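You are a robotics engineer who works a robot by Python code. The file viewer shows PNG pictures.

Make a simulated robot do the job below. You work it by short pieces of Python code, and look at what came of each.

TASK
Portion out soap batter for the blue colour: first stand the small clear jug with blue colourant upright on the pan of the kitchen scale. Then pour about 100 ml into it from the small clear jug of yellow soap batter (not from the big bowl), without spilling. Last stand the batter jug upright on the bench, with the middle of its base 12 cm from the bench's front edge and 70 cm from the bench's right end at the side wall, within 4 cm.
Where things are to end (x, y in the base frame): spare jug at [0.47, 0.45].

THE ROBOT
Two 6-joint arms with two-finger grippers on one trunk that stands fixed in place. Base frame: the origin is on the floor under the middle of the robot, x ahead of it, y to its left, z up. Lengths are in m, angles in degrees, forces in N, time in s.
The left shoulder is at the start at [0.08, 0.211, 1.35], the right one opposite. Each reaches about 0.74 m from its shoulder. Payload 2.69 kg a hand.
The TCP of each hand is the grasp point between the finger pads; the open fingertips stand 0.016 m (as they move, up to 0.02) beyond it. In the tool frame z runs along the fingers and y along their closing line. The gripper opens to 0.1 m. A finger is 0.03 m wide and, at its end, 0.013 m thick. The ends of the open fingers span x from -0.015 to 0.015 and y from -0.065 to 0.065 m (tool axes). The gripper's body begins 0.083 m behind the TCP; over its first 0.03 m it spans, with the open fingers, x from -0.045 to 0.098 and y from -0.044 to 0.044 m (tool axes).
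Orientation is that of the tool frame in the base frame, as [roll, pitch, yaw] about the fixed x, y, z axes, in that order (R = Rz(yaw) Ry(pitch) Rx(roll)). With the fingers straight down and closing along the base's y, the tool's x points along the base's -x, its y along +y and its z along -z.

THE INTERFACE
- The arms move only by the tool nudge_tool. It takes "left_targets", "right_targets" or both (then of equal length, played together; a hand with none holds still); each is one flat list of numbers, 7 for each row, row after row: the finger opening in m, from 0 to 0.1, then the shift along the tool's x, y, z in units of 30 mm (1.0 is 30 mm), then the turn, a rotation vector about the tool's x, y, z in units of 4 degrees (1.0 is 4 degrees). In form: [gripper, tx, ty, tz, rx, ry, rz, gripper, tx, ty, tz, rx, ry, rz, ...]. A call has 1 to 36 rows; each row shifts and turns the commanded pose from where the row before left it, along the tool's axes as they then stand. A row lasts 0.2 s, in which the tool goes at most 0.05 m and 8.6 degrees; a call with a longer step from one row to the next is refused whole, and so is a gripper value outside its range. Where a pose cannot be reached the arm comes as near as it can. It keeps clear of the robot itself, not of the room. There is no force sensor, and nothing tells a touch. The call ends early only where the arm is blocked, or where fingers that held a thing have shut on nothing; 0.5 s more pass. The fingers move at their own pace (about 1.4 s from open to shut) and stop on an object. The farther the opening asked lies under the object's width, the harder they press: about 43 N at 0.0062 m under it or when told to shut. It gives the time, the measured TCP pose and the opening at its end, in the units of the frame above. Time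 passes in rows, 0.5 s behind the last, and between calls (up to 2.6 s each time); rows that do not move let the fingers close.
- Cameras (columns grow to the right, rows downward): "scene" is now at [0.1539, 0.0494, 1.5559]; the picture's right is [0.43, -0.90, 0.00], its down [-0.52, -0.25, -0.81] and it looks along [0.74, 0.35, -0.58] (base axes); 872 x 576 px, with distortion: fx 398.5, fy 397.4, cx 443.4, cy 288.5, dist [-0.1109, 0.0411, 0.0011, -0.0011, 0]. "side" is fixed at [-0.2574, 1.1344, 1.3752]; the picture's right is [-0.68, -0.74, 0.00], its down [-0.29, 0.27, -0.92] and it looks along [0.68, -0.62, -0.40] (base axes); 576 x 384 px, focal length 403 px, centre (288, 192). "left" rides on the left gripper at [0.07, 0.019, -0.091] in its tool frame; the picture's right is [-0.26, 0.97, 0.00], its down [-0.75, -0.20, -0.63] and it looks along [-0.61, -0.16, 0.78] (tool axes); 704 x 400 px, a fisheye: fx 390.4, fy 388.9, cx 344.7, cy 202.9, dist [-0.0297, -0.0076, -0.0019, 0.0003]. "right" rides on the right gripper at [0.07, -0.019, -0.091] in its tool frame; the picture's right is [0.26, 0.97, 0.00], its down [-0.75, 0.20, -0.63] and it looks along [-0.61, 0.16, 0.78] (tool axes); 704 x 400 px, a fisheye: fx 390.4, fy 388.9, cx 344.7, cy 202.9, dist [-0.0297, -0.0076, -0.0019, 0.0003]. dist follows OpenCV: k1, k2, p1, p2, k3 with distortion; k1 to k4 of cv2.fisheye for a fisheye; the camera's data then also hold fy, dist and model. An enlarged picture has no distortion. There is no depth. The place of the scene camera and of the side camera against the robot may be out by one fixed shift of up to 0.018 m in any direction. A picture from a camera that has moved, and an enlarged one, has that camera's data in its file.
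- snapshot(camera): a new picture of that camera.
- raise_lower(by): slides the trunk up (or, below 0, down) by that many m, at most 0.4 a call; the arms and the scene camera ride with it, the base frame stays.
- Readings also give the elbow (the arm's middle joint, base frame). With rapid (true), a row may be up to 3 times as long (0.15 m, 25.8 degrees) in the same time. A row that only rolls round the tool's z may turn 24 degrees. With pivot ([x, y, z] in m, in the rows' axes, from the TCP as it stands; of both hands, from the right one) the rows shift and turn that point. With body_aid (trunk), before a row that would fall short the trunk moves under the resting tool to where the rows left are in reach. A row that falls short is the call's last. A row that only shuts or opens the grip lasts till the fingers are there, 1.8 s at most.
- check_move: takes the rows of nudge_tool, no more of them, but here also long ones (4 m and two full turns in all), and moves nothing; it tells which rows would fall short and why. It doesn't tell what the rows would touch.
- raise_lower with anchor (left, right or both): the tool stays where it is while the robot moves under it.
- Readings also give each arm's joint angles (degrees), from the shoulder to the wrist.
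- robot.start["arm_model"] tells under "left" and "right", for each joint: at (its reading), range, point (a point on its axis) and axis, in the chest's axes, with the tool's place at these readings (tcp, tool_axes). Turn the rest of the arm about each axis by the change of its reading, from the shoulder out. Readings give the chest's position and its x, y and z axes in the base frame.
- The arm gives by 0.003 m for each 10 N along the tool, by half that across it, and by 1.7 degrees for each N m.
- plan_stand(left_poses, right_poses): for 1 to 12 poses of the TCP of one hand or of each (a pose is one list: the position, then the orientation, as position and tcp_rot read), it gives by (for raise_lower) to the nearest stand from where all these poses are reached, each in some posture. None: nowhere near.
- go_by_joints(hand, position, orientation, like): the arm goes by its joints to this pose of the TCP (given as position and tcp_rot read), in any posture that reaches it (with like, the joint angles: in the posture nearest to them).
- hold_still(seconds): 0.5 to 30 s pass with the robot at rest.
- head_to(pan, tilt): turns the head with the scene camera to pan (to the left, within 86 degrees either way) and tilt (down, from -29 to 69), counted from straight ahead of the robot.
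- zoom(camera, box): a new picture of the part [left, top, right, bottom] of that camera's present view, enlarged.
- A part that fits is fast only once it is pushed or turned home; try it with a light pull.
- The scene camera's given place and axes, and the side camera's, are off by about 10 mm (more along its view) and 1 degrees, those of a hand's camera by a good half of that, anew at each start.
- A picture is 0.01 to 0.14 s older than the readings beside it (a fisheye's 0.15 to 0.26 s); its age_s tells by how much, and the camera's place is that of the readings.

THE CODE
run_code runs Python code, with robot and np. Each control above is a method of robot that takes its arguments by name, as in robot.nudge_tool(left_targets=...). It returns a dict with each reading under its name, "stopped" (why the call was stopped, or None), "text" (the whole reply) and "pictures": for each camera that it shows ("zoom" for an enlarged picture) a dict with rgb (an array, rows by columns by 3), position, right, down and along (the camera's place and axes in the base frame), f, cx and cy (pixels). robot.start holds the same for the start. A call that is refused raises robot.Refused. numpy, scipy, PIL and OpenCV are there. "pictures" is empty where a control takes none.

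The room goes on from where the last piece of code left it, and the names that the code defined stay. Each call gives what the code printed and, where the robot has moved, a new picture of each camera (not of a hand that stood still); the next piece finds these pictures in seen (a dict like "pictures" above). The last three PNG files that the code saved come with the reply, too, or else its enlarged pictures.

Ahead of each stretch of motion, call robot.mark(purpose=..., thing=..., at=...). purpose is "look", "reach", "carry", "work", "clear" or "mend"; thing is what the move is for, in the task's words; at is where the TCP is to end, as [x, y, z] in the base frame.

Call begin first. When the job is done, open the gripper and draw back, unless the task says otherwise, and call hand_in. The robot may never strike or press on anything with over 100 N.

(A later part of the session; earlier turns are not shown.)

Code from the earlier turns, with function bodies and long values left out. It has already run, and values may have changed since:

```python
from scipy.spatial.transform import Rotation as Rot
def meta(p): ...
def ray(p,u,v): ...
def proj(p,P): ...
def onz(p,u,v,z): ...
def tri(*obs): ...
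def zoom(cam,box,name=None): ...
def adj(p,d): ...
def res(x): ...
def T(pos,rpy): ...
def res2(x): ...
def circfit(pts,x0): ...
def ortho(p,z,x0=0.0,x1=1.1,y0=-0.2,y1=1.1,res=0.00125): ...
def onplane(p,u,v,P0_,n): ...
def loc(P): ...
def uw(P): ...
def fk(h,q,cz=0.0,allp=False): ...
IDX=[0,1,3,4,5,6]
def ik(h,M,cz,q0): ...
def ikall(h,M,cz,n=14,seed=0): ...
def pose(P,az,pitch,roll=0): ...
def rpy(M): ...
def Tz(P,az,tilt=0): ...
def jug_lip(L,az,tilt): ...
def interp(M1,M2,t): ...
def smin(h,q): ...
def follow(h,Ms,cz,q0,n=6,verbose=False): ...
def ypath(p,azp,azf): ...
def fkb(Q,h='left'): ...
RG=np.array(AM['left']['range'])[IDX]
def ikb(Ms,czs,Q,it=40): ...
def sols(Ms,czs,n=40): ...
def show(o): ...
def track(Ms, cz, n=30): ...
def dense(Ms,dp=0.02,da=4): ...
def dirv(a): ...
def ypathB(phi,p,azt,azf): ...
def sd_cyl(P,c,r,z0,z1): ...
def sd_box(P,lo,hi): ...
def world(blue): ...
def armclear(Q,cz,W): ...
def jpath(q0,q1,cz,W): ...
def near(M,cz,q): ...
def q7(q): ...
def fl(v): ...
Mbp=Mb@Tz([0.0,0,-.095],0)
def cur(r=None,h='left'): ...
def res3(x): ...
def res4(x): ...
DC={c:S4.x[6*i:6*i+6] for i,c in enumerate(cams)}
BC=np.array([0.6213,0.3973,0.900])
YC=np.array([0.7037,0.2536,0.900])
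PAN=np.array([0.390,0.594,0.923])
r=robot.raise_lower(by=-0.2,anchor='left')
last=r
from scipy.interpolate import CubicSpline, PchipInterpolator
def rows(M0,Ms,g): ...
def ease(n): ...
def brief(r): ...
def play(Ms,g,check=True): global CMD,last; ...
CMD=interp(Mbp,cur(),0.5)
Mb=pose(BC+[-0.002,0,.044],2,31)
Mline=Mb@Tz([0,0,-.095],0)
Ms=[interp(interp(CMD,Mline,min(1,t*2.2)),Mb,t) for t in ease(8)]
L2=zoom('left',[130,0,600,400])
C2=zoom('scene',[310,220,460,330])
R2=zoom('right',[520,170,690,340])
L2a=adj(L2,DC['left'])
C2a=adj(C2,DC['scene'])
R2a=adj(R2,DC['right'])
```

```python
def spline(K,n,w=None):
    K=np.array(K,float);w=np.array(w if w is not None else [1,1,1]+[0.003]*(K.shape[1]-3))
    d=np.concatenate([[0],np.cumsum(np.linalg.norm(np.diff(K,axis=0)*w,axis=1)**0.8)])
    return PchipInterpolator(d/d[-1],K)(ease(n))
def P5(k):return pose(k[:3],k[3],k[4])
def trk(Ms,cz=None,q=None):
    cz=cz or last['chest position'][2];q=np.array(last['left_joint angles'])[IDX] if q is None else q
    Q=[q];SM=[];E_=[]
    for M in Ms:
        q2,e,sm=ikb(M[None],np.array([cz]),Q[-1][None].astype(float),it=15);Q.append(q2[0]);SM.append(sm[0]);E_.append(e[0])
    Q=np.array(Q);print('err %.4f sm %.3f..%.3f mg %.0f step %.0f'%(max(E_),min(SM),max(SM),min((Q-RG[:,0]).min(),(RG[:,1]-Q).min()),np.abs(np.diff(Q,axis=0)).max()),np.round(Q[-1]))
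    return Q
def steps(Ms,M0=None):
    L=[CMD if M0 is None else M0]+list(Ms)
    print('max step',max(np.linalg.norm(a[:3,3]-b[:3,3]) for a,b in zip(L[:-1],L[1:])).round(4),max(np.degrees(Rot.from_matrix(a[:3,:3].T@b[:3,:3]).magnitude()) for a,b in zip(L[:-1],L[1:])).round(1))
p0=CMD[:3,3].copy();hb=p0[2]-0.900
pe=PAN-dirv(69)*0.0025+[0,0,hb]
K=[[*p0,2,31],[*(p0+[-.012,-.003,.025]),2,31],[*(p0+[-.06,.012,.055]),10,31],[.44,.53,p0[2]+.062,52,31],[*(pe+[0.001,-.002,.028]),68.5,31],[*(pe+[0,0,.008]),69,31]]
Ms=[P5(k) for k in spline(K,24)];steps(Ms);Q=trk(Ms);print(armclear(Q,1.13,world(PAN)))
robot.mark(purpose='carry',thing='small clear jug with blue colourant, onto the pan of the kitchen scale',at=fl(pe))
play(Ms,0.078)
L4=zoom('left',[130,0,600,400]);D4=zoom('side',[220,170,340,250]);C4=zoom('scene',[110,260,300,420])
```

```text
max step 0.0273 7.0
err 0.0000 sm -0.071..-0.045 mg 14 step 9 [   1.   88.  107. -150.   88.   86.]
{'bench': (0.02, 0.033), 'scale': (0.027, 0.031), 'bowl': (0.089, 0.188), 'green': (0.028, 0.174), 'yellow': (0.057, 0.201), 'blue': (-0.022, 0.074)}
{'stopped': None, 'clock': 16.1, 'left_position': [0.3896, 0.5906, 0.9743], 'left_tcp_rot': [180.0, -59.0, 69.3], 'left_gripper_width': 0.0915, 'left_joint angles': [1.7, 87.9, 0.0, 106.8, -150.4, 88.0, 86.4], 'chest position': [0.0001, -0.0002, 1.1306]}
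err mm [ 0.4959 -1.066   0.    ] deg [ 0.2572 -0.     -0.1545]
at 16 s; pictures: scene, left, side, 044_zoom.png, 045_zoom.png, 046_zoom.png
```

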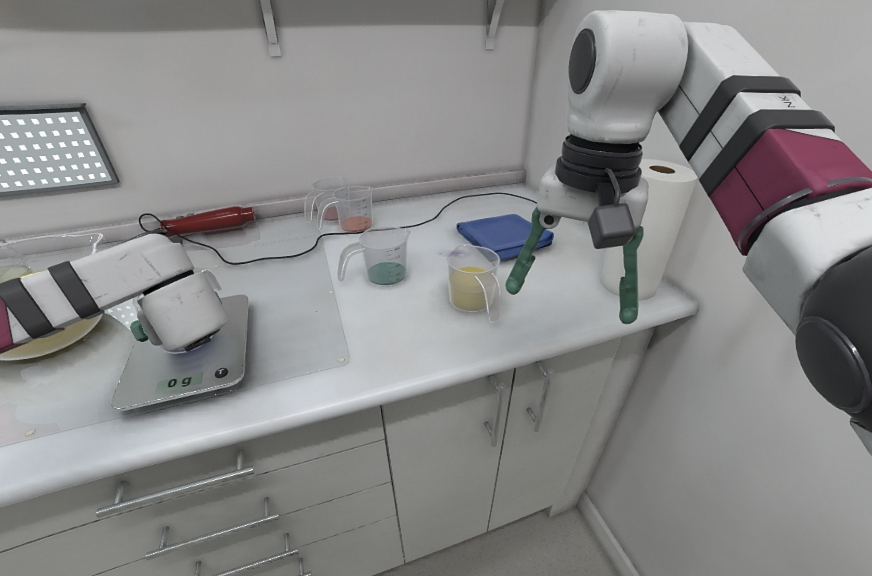

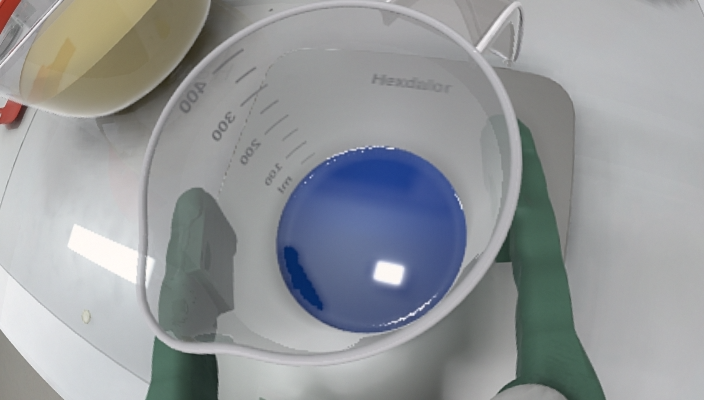

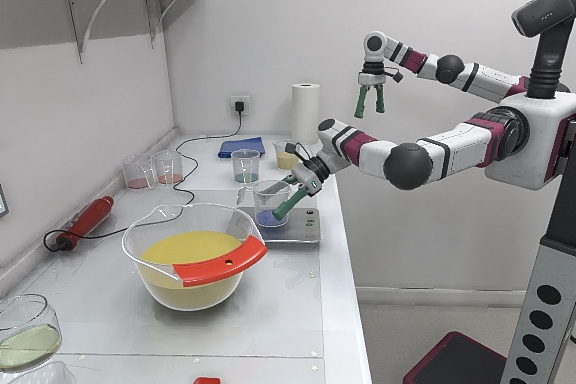

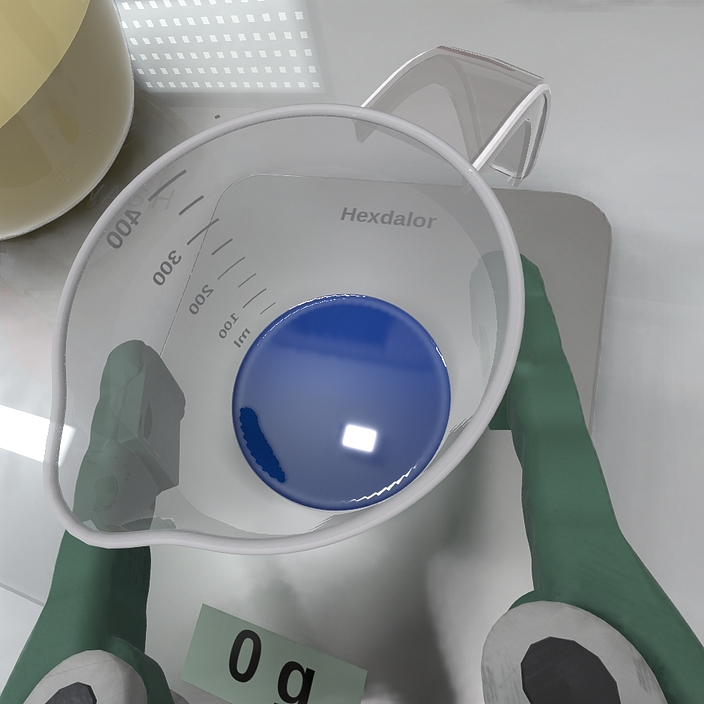

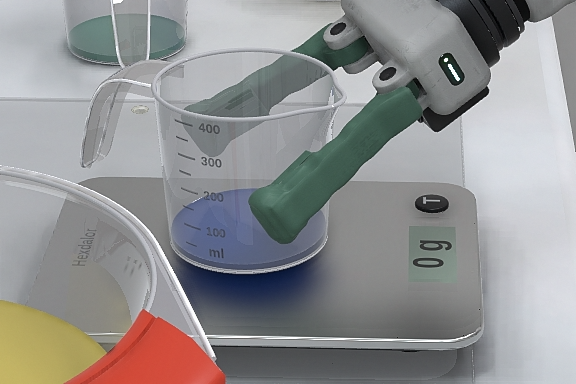

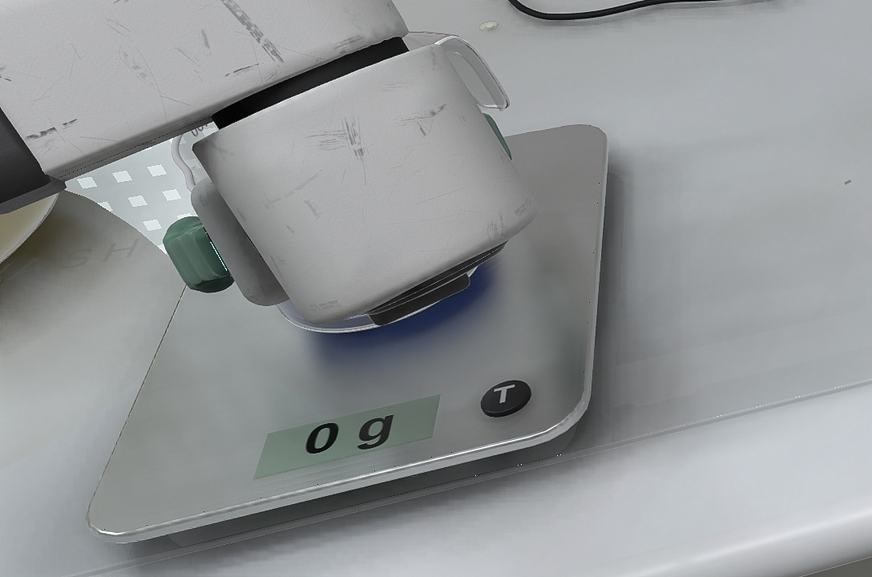

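```python
L4a=adj(L4,DC['left']);C4a=adj(C4,DC['scene']);D4a=adj(D4,DC['side'])
print(tri((L4a,202,604),(C4a,267,433),(D4a,409,282)),tri((L4a,367,671),(C4a,441,395),(D4a,409,226)))
Me=pose(pe+[0,0,-0.0003],69,31)
play([interp(CMD,Me,t) for t in ease(3)],0.078)
D5=zoom('side',[220,170,340,250])
```

```text
(array([0.3122, 0.559 , 0.9235]), [0.0017491286175931003, 0.0014469856200508883, 0.0012422044931243341]) (array([0.3552, 0.5163, 0.9232]), [0.0015734849602777482, 0.0012457725360272103, 0.0009848185651765728])
{'stopped': None, 'clock': 17.0, 'left_position': [0.389, 0.5905, 0.9674], 'left_tcp_rot': [179.7, -59.1, 69.5], 'left_gripper_width': 0.0915, 'left_joint angles': [1.5, 86.2, 0.0, 106.8, -152.2, 88.1, 86.2], 'chest position': [-0.0002, -0.0004, 1.1306]}
err mm [-0.1041 -1.166   1.4   ] deg [ 0.1288  0.1007 -0.2569]
at 17 s; pictures: scene, left, side, 050_zoom.png
```

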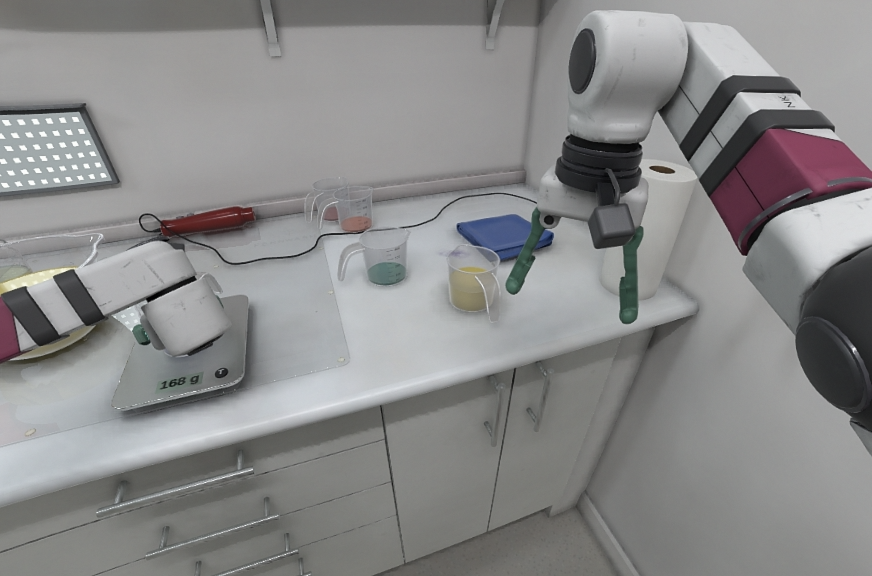

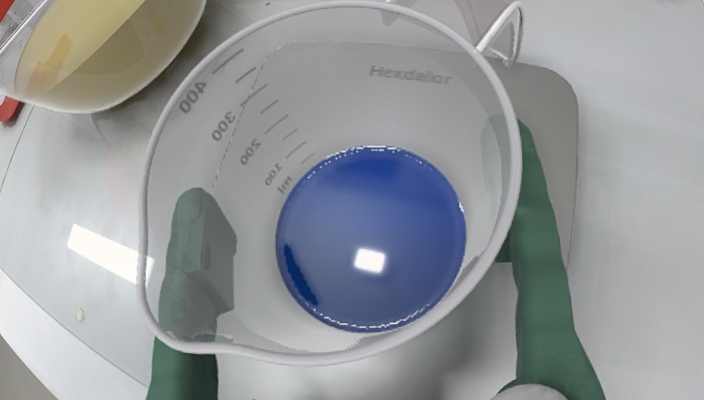

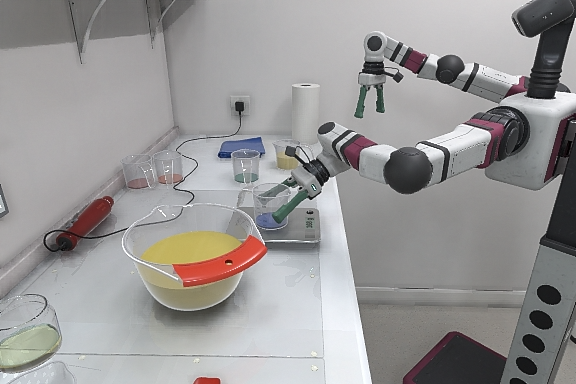

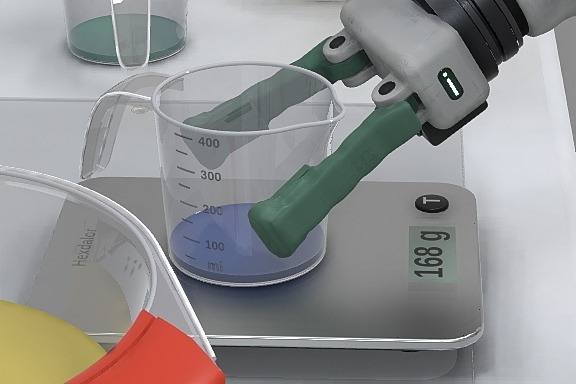

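```python
phi=-82;pY=27;azY=43.5
Gy=pose(np.array([0,0,0.042])-0.009*dirv(phi),phi,pY)
Mg=Tz(YC,azY)@Gy
ap=dirv(azY+phi)*np.cos(np.radians(22))-np.array([0,0,np.sin(np.radians(22))])
pg=Mg[:3,3];pgp=pg-0.075*ap
p0=CMD[:3,3].copy();zt=CMD[:3,2]
K=[[*p0,69,31],[*(p0-0.035*zt),69,31],[*(p0-0.07*zt+[0,0,.003]),68,31],[.385,.492,1.03,60,31],[.46,.42,1.035,32,33],[.56,.352,1.01,-10,31],[*(pgp-0.025*ap),azY+phi+4,pY],[*pgp,azY+phi,pY]]
Ms=[P5(k) for k in spline(K,30)];steps(Ms);Q=trk(Ms);print(np.round(Q[::3]));print(armclear(Q[9:],1.13,world(PAN)))
Qg=trk(dense([Ms[-1],Mg]),q=Q[-1]);print(armclear(Qg,1.13,world(PAN)))
print(robot.check_move(left_targets=rows(CMD,Ms+[interp(Ms[-1],Mg,.5),Mg],0.1))['text'])
MsY=Ms
for cz in (1.28,1.31,1.34):
  for azt in (-22,-16,-10):
    azp=azt-phi;dp=dirv(azp)
    js=[Tz(YC+[0,0,cz-1.13],43.5),Tz([.55,.38,1.03],-32-phi),jug_lip(PAN-dp*0.07+[0.03,-0.01,0.165],azp-8,0),jug_lip(PAN-dp*0.025+[0,0,0.125],azp,38),jug_lip(PAN-dp*0.018+[0,0,0.115],azp,66),jug_lip(PAN-dp*0.025+[0,0,0.125],azp,38),jug_lip(PAN-dp*0.07+[0.03,-0.01,0.165],azp-4,0),Tz([.47,.45,.95],-14-phi),Tz([.47,.45,.901],-14-phi)]
    Ms=dense([j@Gy for j in js]);k=int(np.argmin([M[2,0] for M in Ms]))
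    print(cz,azt,end=' ');Q=trk(Ms,cz=cz,q=Qg[-1]);print('     ',np.round(Q[k+1]),armclear(Q,cz,world(PAN)))
```

```text
max step 0.0259 8.2
err 0.0000 sm -0.066..-0.037 mg 12 step 15 [ 41.  43.  52. -92.  62. -61.]
[[   2.   86.  107. -152.   88.   86.]
 [   1.   88.  109. -151.   90.   88.]
 [   2.   91.  116. -147.   95.   92.]
 [   8.   94.  124. -142.  102.   93.]
 [  16.   88.  128. -141.  101.   82.]
 [  20.   82.  123. -138.   85.   63.]
 [  20.   74.  110. -128.   63.   33.]
 [  25.   60.   89. -109.   54.  -10.]
 [  33.   49.   68.  -94.   57.  -45.]
 [  39.   44.   55.  -92.   61.  -58.]
 [  41.   43.   52.  -92.   62.  -61.]]
{'bench': (0.047, 0.029), 'scale': (0.072, 0.017), 'bowl': (0.16, 0.191), 'green': (0.028, 0.123), 'yellow': (0.035, 0.173), 'blue': (0.026, 0.064)}
err 0.0000 sm -0.061..-0.040 mg 28 step 7 [ 53.  33.  30. -95.  57. -74.]
{'bench': (0.019, 0.026), 'scale': (0.12, 0.017), 'bowl': (0.292, 0.248), 'green': (0.035, 0.072), 'yellow': (0.001, 0.099), 'blue': (0.118, 0.079)}
every row is in reach
1.28 -22 err 0.0000 sm -0.071..-0.011 mg 9 step 20 [ -7.  47.  70. -58.  30. -84.]
      [  6.  67.  22. -40. 106. -46.] {'bench': (0.02, 0.074), 'scale': (0.018, 0.053), 'bowl': (0.047, 0.047), 'green': (0.084, 0.174), 'yellow': (0.087, 0.189), 'blue': (-0.005, 0.048)}
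1.28 -16 err 0.0025 sm -0.067..0.080 mg -42 step 358 [-108.  172.   84.  134.   81. -164.]
      [ -7.  68.  41. -28.  90. -41.] {'bench': (0.02, 0.074), 'scale': (0.018, 0.053), 'bowl': (0.056, 0.056), 'green': (0.084, 0.174), 'yellow': (0.087, 0.189), 'blue': (-0.005, 0.048)}
1.28 -10 err 0.0275 sm -0.066..0.038 mg -47 step 351 [-11.  51.  98.  75. -24. 152.]
      [-113.  141.   68.   85.  104.  -88.] {'bench': (0.02, 0.074), 'scale': (0.018, 0.053), 'bowl': (0.068, 0.068), 'green': (0.084, 0.174), 'yellow': (0.087, 0.189), 'blue': (-0.005, 0.048)}
1.31 -22 err 0.0081 sm -0.071..-0.011 mg 1 step 15 [ -5.  43.  64. -56.  32. -92.]
      [ 16.  63.   3. -52. 114. -56.] {'bench': (0.02, 0.074), 'scale': (0.018, 0.053), 'bowl': (0.047, 0.047), 'green': (0.092, 0.2), 'yellow': (0.109, 0.214), 'blue': (-0.005, 0.048)}
1.31 -16 err 0.0000 sm -0.069..-0.029 mg 21 step 14 [ -5.  43.  64. -56.  32. -92.]
      [ -2.  64.  33. -34.  94. -44.] {'bench': (0.02, 0.074), 'scale': (0.018, 0.053), 'bowl': (0.056, 0.056), 'green': (0.092, 0.2), 'yellow': (0.109, 0.214), 'blue': (-0.005, 0.048)}
1.31 -10 err 0.0000 sm -0.064..-0.021 mg 28 step 19 [ -5.  43.  64. -56.  32. -92.]
      [-12.  65.  48. -26.  79. -42.] {'bench': (0.02, 0.074), 'scale': (0.018, 0.053), 'bowl': (0.068, 0.068), 'green': (0.092, 0.2), 'yellow': (0.109, 0.214), 'blue': (-0.005, 0.048)}
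1.34 -22 err 0.0278 sm -0.070..0.087 mg -77 step 14 [  49.   36.  -52.  -38.   77. -153.]
      [ 17.  60.  -1. -53. 114. -60.] {'bench': (0.02, 0.074), 'scale': (0.018, 0.053), 'bowl': (0.055, 0.055), 'green': (0.098, 0.225), 'yellow': (0.125, 0.24), 'blue': (-0.005, 0.048)}
1.34 -16 err 0.0000 sm -0.072..-0.018 mg 15 step 9 [  -3.   39.   56.  -52.   34. -101.]
      [  5.  60.  19. -41. 100. -51.] {'bench': (0.02, 0.074), 'scale': (0.018, 0.053), 'bowl': (0.056, 0.056), 'green': (0.098, 0.225), 'yellow': (0.125, 0.24), 'blue': (-0.005, 0.048)}
1.34 -10 err 0.0000 sm -0.063..-0.035 mg 28 step 9 [  -3.   39.   56.  -52.   34. -101.]
      [ -6.  60.  39. -31.  84. -45.] {'bench': (0.02, 0.074), 'scale': (0.018, 0.053), 'bowl': (0.068, 0.068), 'green': (0.098, 0.225), 'yellow': (0.125, 0.24), 'blue': (-0.005, 0.048)}
at 17 s; pictures: scene, side
```

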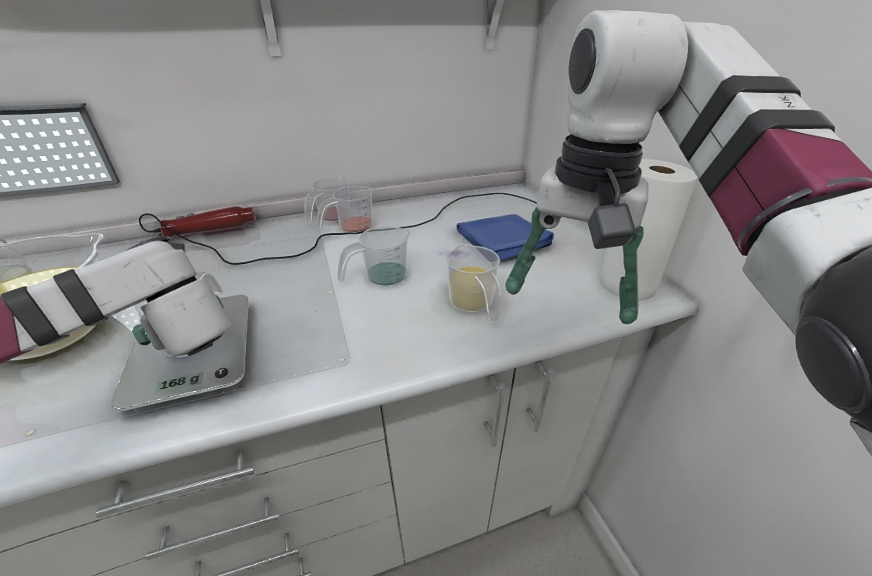

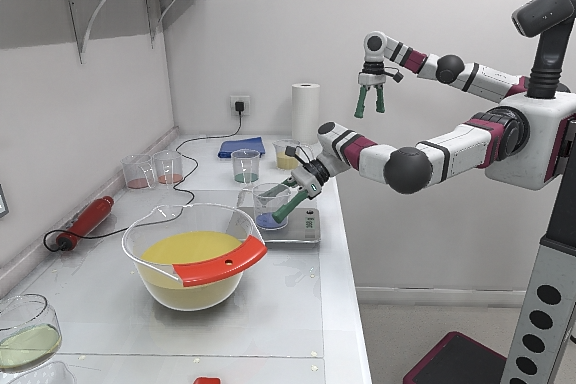

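```python
Mr=pose(p0-0.068*zt+[0,0,.002],68.5,31)
robot.mark(purpose='clear',thing='small clear jug with blue colourant',at=fl(Mr[:3,3]))
play([CMD.copy()]+[interp(CMD,Mr,t) for t in ease(6)],0.1)
K2=[[*Mr[:3,3],68.5,31]]+K[3:]
Ms=[P5(k) for k in spline(K2,25)];steps(Ms);Q=trk(Ms)
robot.mark(purpose='reach',thing='small clear jug of yellow soap batter',at=fl(pg))
play(Ms,0.1)
L6=zoom('left',[160,0,560,260]);D6=zoom('side',[220,170,340,250]);C6=zoom('scene',[400,225,550,335])
```

```text
{'stopped': None, 'clock': 18.9, 'left_position': [0.3685, 0.5369, 1.0035], 'left_tcp_rot': [179.5, -59.2, 69.0], 'left_gripper_width': 0.0999, 'left_joint angles': [3.8, 93.3, 0.0, 120.5, -144.3, 99.4, 94.2], 'chest position': [-0.0, -0.0004, 1.1306]}
err mm [ 0.2842 -0.3501  0.4774] deg [-0.071   0.2011 -0.2559]
max step 0.0251 8.6
err 0.0000 sm -0.066..-0.037 mg 12 step 16 [ 41.  43.  52. -92.  62. -61.]
{'stopped': None, 'clock': 24.4, 'left_position': [0.6424, 0.3027, 0.97], 'left_tcp_rot': [-180.0, -63.3, -38.8], 'left_gripper_width': 0.0999, 'left_joint angles': [40.9, 42.7, 0.0, 51.6, -91.3, 62.2, -61.8], 'chest position': [0.0001, -0.0002, 1.1306]}
err mm [ 0.1651  0.2085 -0.0955] deg [-0.2677  0.3     0.1355]
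at 24 s; pictures: scene, left, side, 058_zoom.png, 059_zoom.png, 060_zoom.png
```

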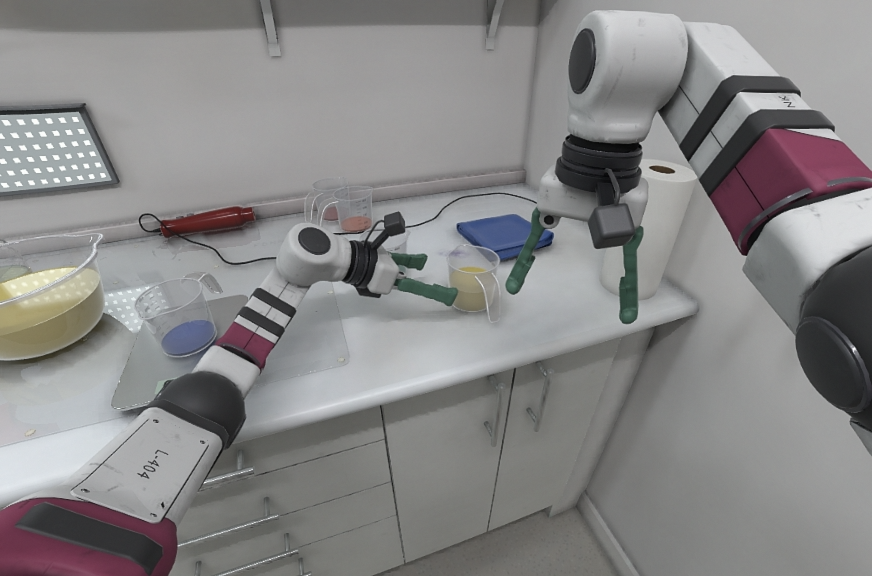

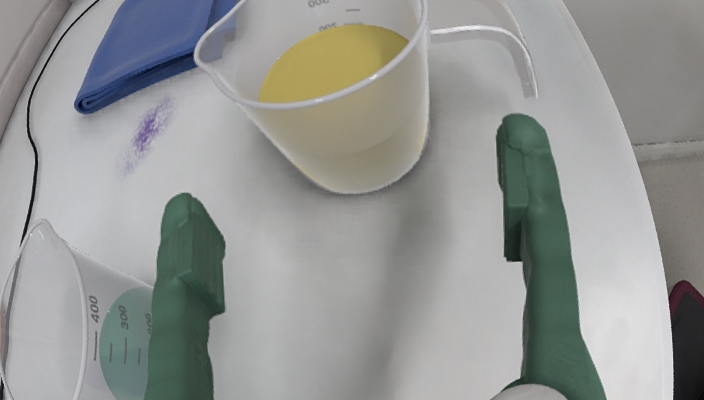

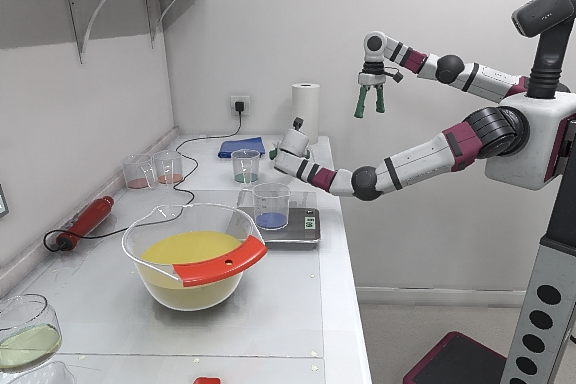

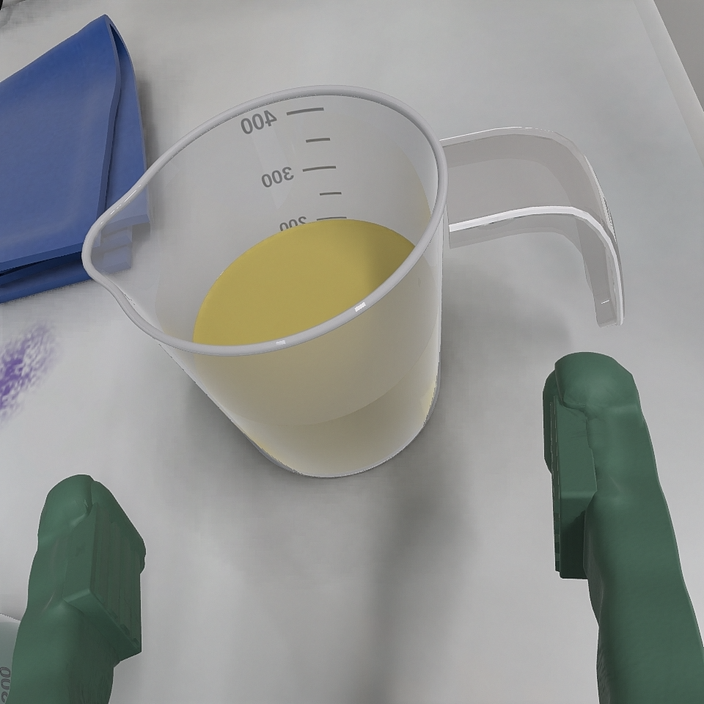

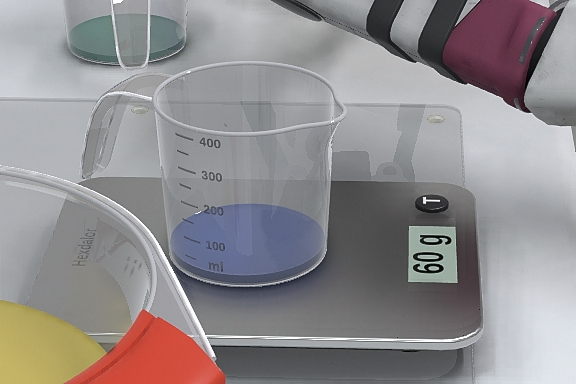

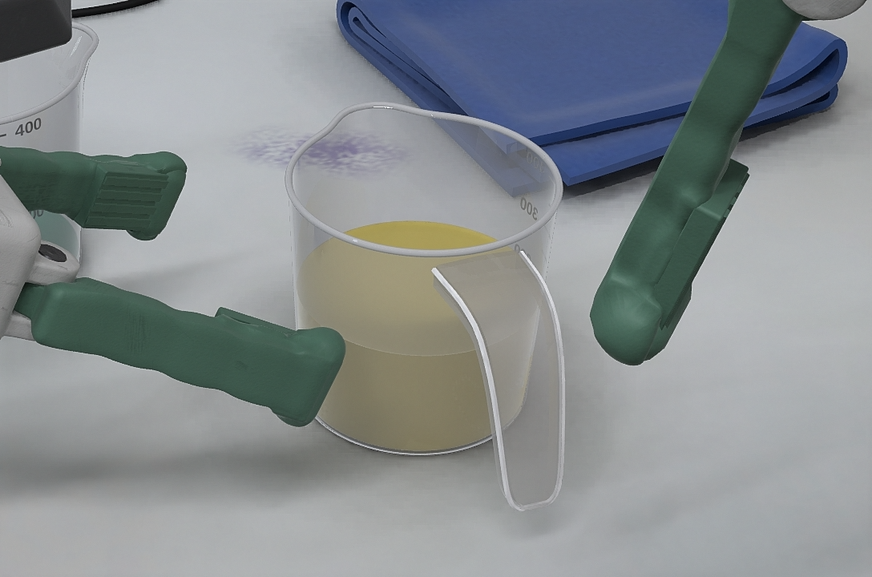

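```python
L6a=adj(L6,DC['left']);C6a=adj(C6,DC['scene']);D6a=adj(D6,DC['side'])
print(circfit([(L6a,330,90),(L6a,443,178),(L6a,362,306),(L6a,280,344),(L6a,220,350),(L6a,220,119),(L6a,410,113),(C6a,289,180),(C6a,559,188),(C6a,430,253),(C6a,500,129),(C6a,340,236)],[.7,.25,.98,.044]))
print('spout',tri((L6a,87,260),(C6a,372,104)),'root',tri((L6a,449,226),(C6a,434,270)),tri((L6a,441,142),(C6a,522,252)))
a=np.radians(43.7);ey=dirv(43.7);ny=dirv(133.7)
print([loc(onplane(L6a,u,v,YC+ny*w,ny)) for u,v,w in[(450,246,.014),(530,228,.0135),(570,237,.0125),(586,275,.011),(598,322,.008)]])
Cb=zoom('scene',[120,255,250,375]);print(meta(Cb))
```

```text
(array([0.7042, 0.2543, 0.9841, 0.0443]), array([-0. ,  0.1,  0.6,  0.7,  0.4,  0.4, -0.1, -1. ,  0.1, -0.5, -0.3, -0.3]))
spout (array([0.7526, 0.2923, 0.9773]), [0.0015940219137272097, 0.0015940219137272917]) root (array([0.6624, 0.2336, 0.9794]), [0.00022506312729722586, 0.00022506312729706274]) (array([0.6824, 0.2121, 0.98  ]), [0.0004786068001300325, 0.00047860680013005213])
[array([-0.0437,  0.014 ,  0.073 ]), array([-0.0624,  0.0135,  0.0733]), array([-0.0724,  0.0125,  0.0672]), array([-0.079 ,  0.011 ,  0.0513]), array([-0.0873,  0.008 ,  0.0264])]
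{'position': array([0.154 , 0.0494, 1.3397]), 'right': array([ 0.4274, -0.904 ,  0.0001]), 'down': array([-0.5246, -0.2482, -0.8144]), 'along': array([ 0.7363,  0.348 , -0.5803]), 'f': 1797.6, 'cx': 1657.7, 'cy': 162.3, 'age_s': 0.072}
at 24 s; pictures: 062_zoom.png
```

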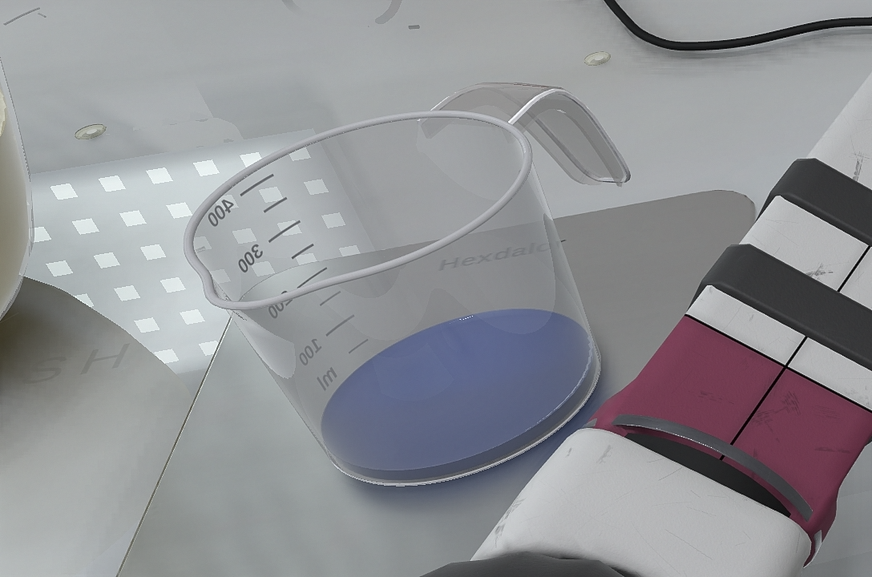

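```python
Cba=adj(Cb,DC['scene'])
print('blue on pan',circfit([(Cba,440,115),(Cba,526,155),(Cba,400,261),(Cba,300,141),(Cba,480,221),(Cba,220,190),(D6a,155,96),(D6a,245,62),(D6a,245,134),(D6a,190,124),(D6a,310,73)],[.39,.59,1.0,.044]))
YC=np.array([0.7041,0.2541,0.900])
Mg=Tz(YC,43.5)@Gy
robot.mark(purpose='reach',thing='small clear jug of yellow soap batter',at=fl(Mg[:3,3]))
play([interp(CMD,Mg,t) for t in ease(8)],0.1)
L7=zoom('left',[130,0,600,400]);C7=zoom('scene',[400,225,550,335])
```

```text
blue on pan (array([0.3909, 0.5966, 1.0075, 0.0441]), array([-0.3,  0.7, -0.2,  1.8,  0.9, -0.2, -0.3, -0.3,  1.3, -2.2, -1.1]))
{'stopped': None, 'clock': 26.2, 'left_position': [0.697, 0.2605, 0.9421], 'left_tcp_rot': [-179.8, -63.1, -38.7], 'left_gripper_width': 0.0999, 'left_joint angles': [52.9, 33.0, 0.0, 28.7, -94.1, 57.0, -74.9], 'chest position': [0.0002, -0.0003, 1.1306]}
err mm [-0.0565  0.7974  0.1   ] deg [0.0217 0.1002 0.0905]
at 26 s; pictures: scene, left, side, 065_zoom.png, 066_zoom.png
```

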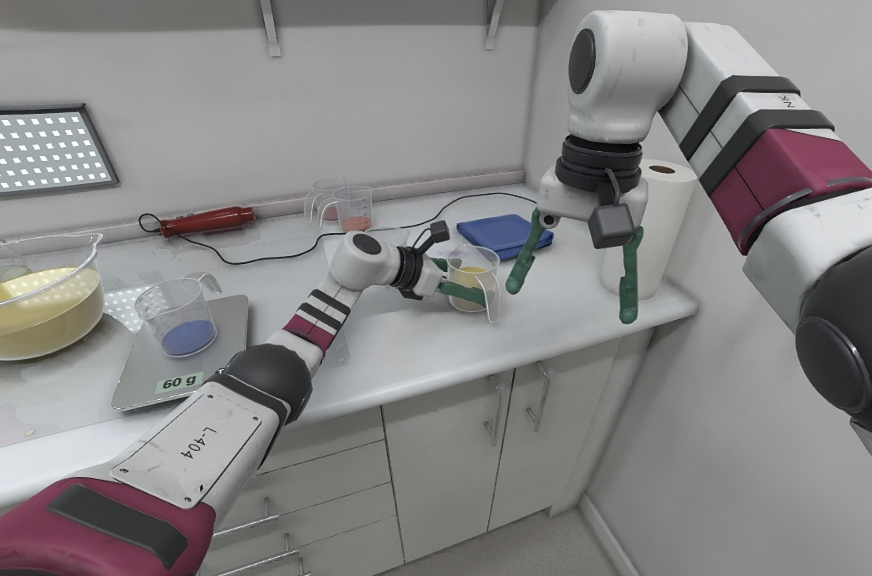

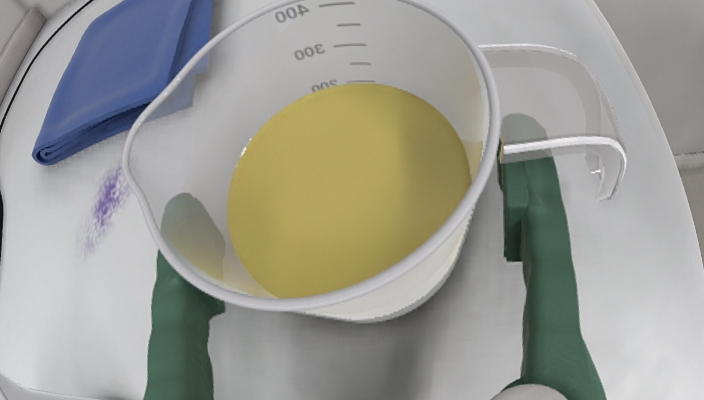

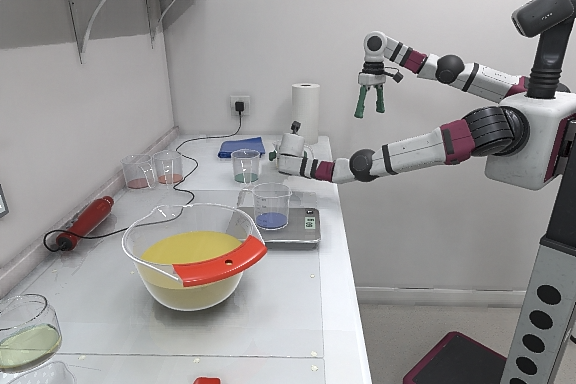

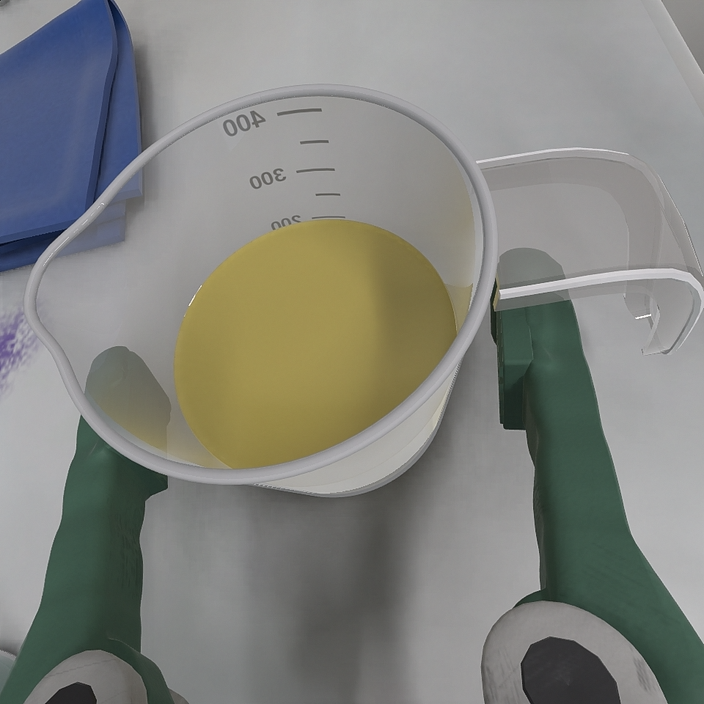

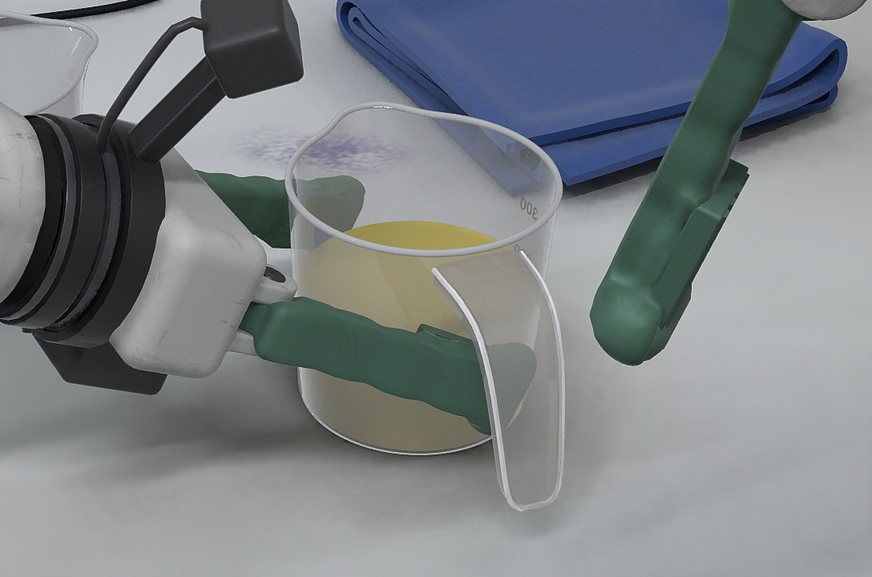

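```python
GW=0.072
play([CMD.copy()],GW)
L8=zoom('left',[130,0,600,400]);C8=zoom('scene',[400,225,550,335]);TL8=cur()
```

```text
{'stopped': None, 'clock': 27.6, 'left_position': [0.6968, 0.2604, 0.9422], 'left_tcp_rot': [-179.8, -62.9, -38.7], 'left_gripper_width': 0.0808, 'left_joint angles': [52.7, 33.0, 0.0, 29.5, -94.9, 56.9, -74.0], 'chest position': [0.0003, -0.0002, 1.1306]}
err mm [-0.2565  0.6974  0.2   ] deg [ 0.0219 -0.0998  0.0911]
at 28 s; pictures: scene, left, side, 070_zoom.png, 071_zoom.png
```

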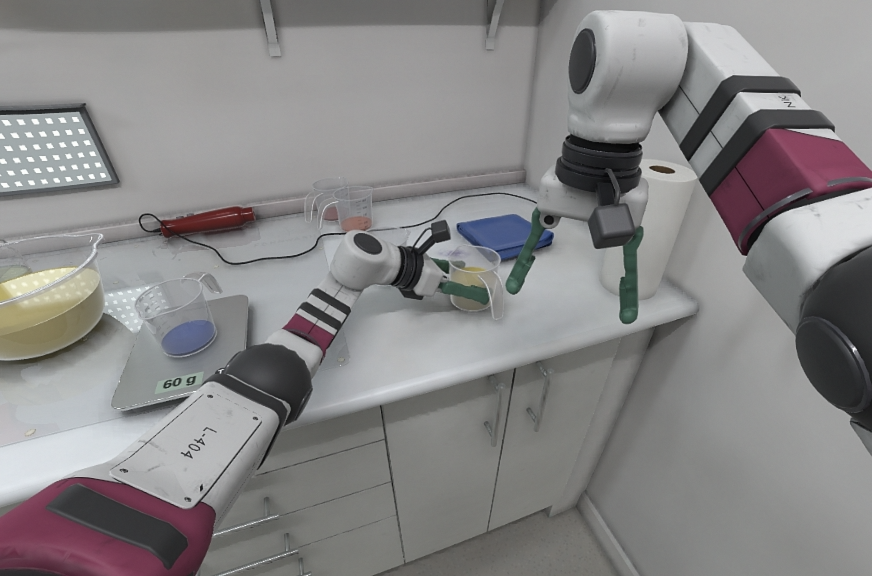

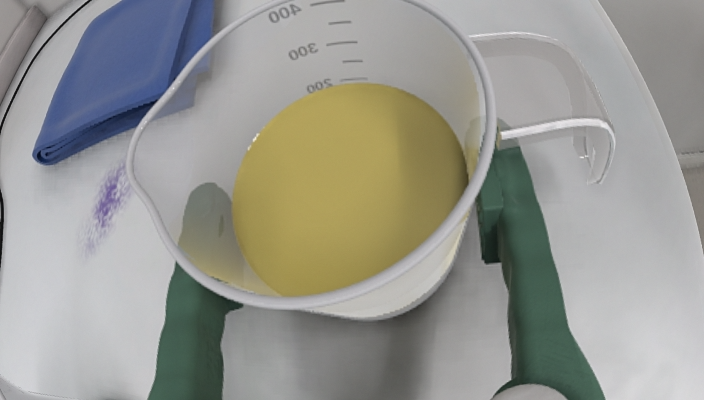

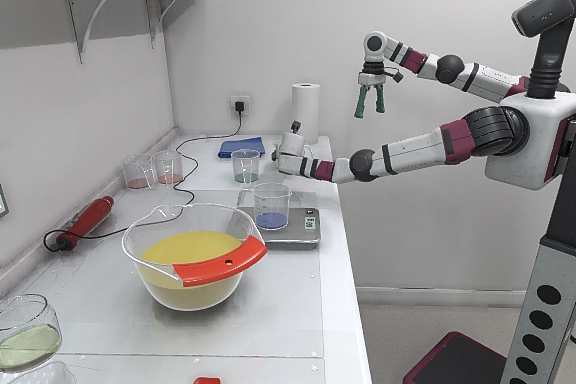

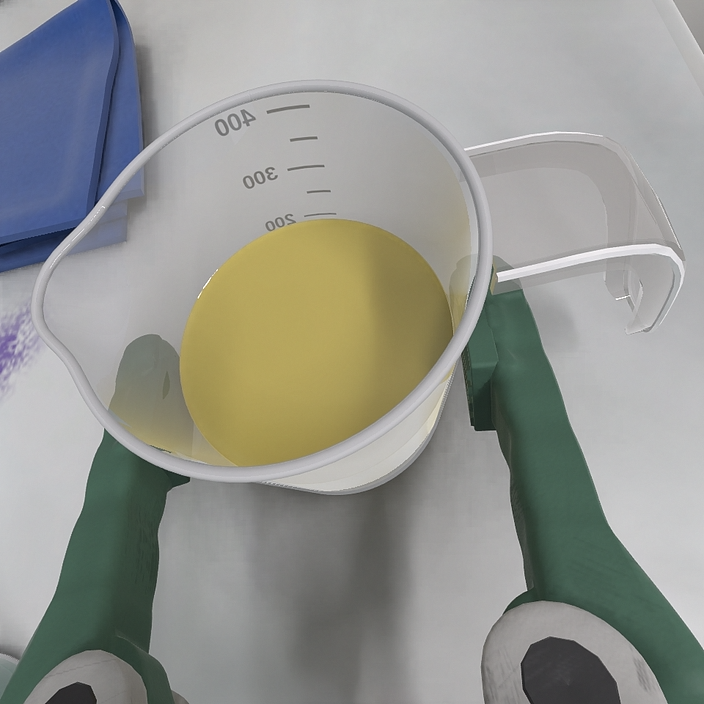

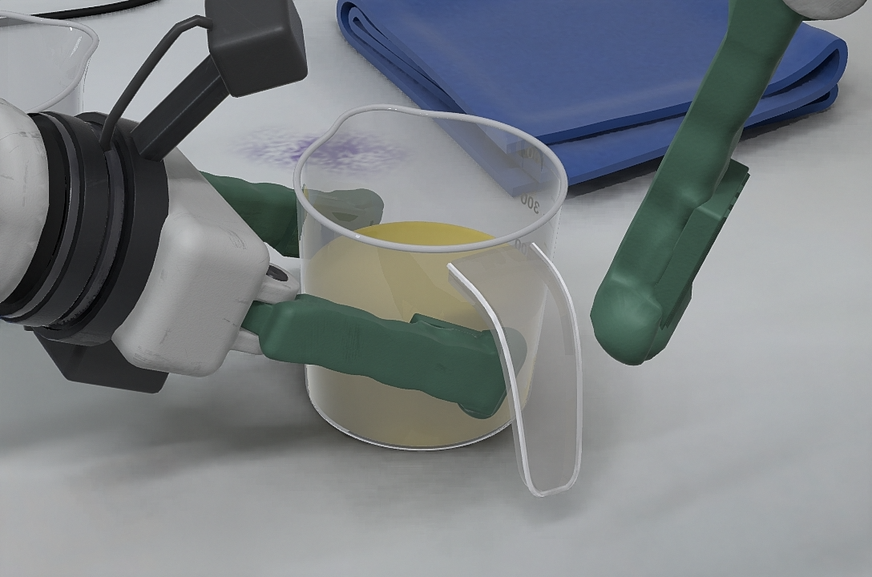

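```python
robot.mark(purpose='carry',thing='small clear jug of yellow soap batter, to the blue jug on the scale',at=fl(CMD[:3,3]+[0,0,.2]))
r=robot.raise_lower(by=0.2);print(r['text']);last=r
L9=zoom('left',[130,0,600,400]);C9=zoom('scene',[400,225,550,335]);TL9=cur()
```

```text
clock: 30.6
left_position: [0.6987, 0.2599, 1.1413]
left_tcp_rot: [-179.7, -62.6, -38.8]
left_gripper_width: 0.0808
left_joint angles: [52.7, 33.1, 0.0, 29.6, -95.1, 57.1, -73.8]
left_elbow: [0.3196, 0.33, 1.2186]
right_position: [0.5066, 0.0751, 1.3004]
right_tcp_rot: [-179.9, 0.0, 179.9]
right_gripper_width: 0.0997
right_joint angles: [108.0, -2.5, 0.0, 16.1, -155.3, 115.0, -148.8]
right_elbow: [0.3367, -0.0789, 1.429]
trunk travel left (down, up): [-0.888, 0.052]
chest position: [0.0015, 0.0017, 1.3283]
chest axes: [[1.0, 0.0, -0.0011], [0.0, 1.0, -0.0006], [0.0011, 0.0006, 1.0]]
head pan, tilt: [25.3, 35.5]
at 31 s; pictures: scene, right, left, side, 074_zoom.png, 075_zoom.png
```

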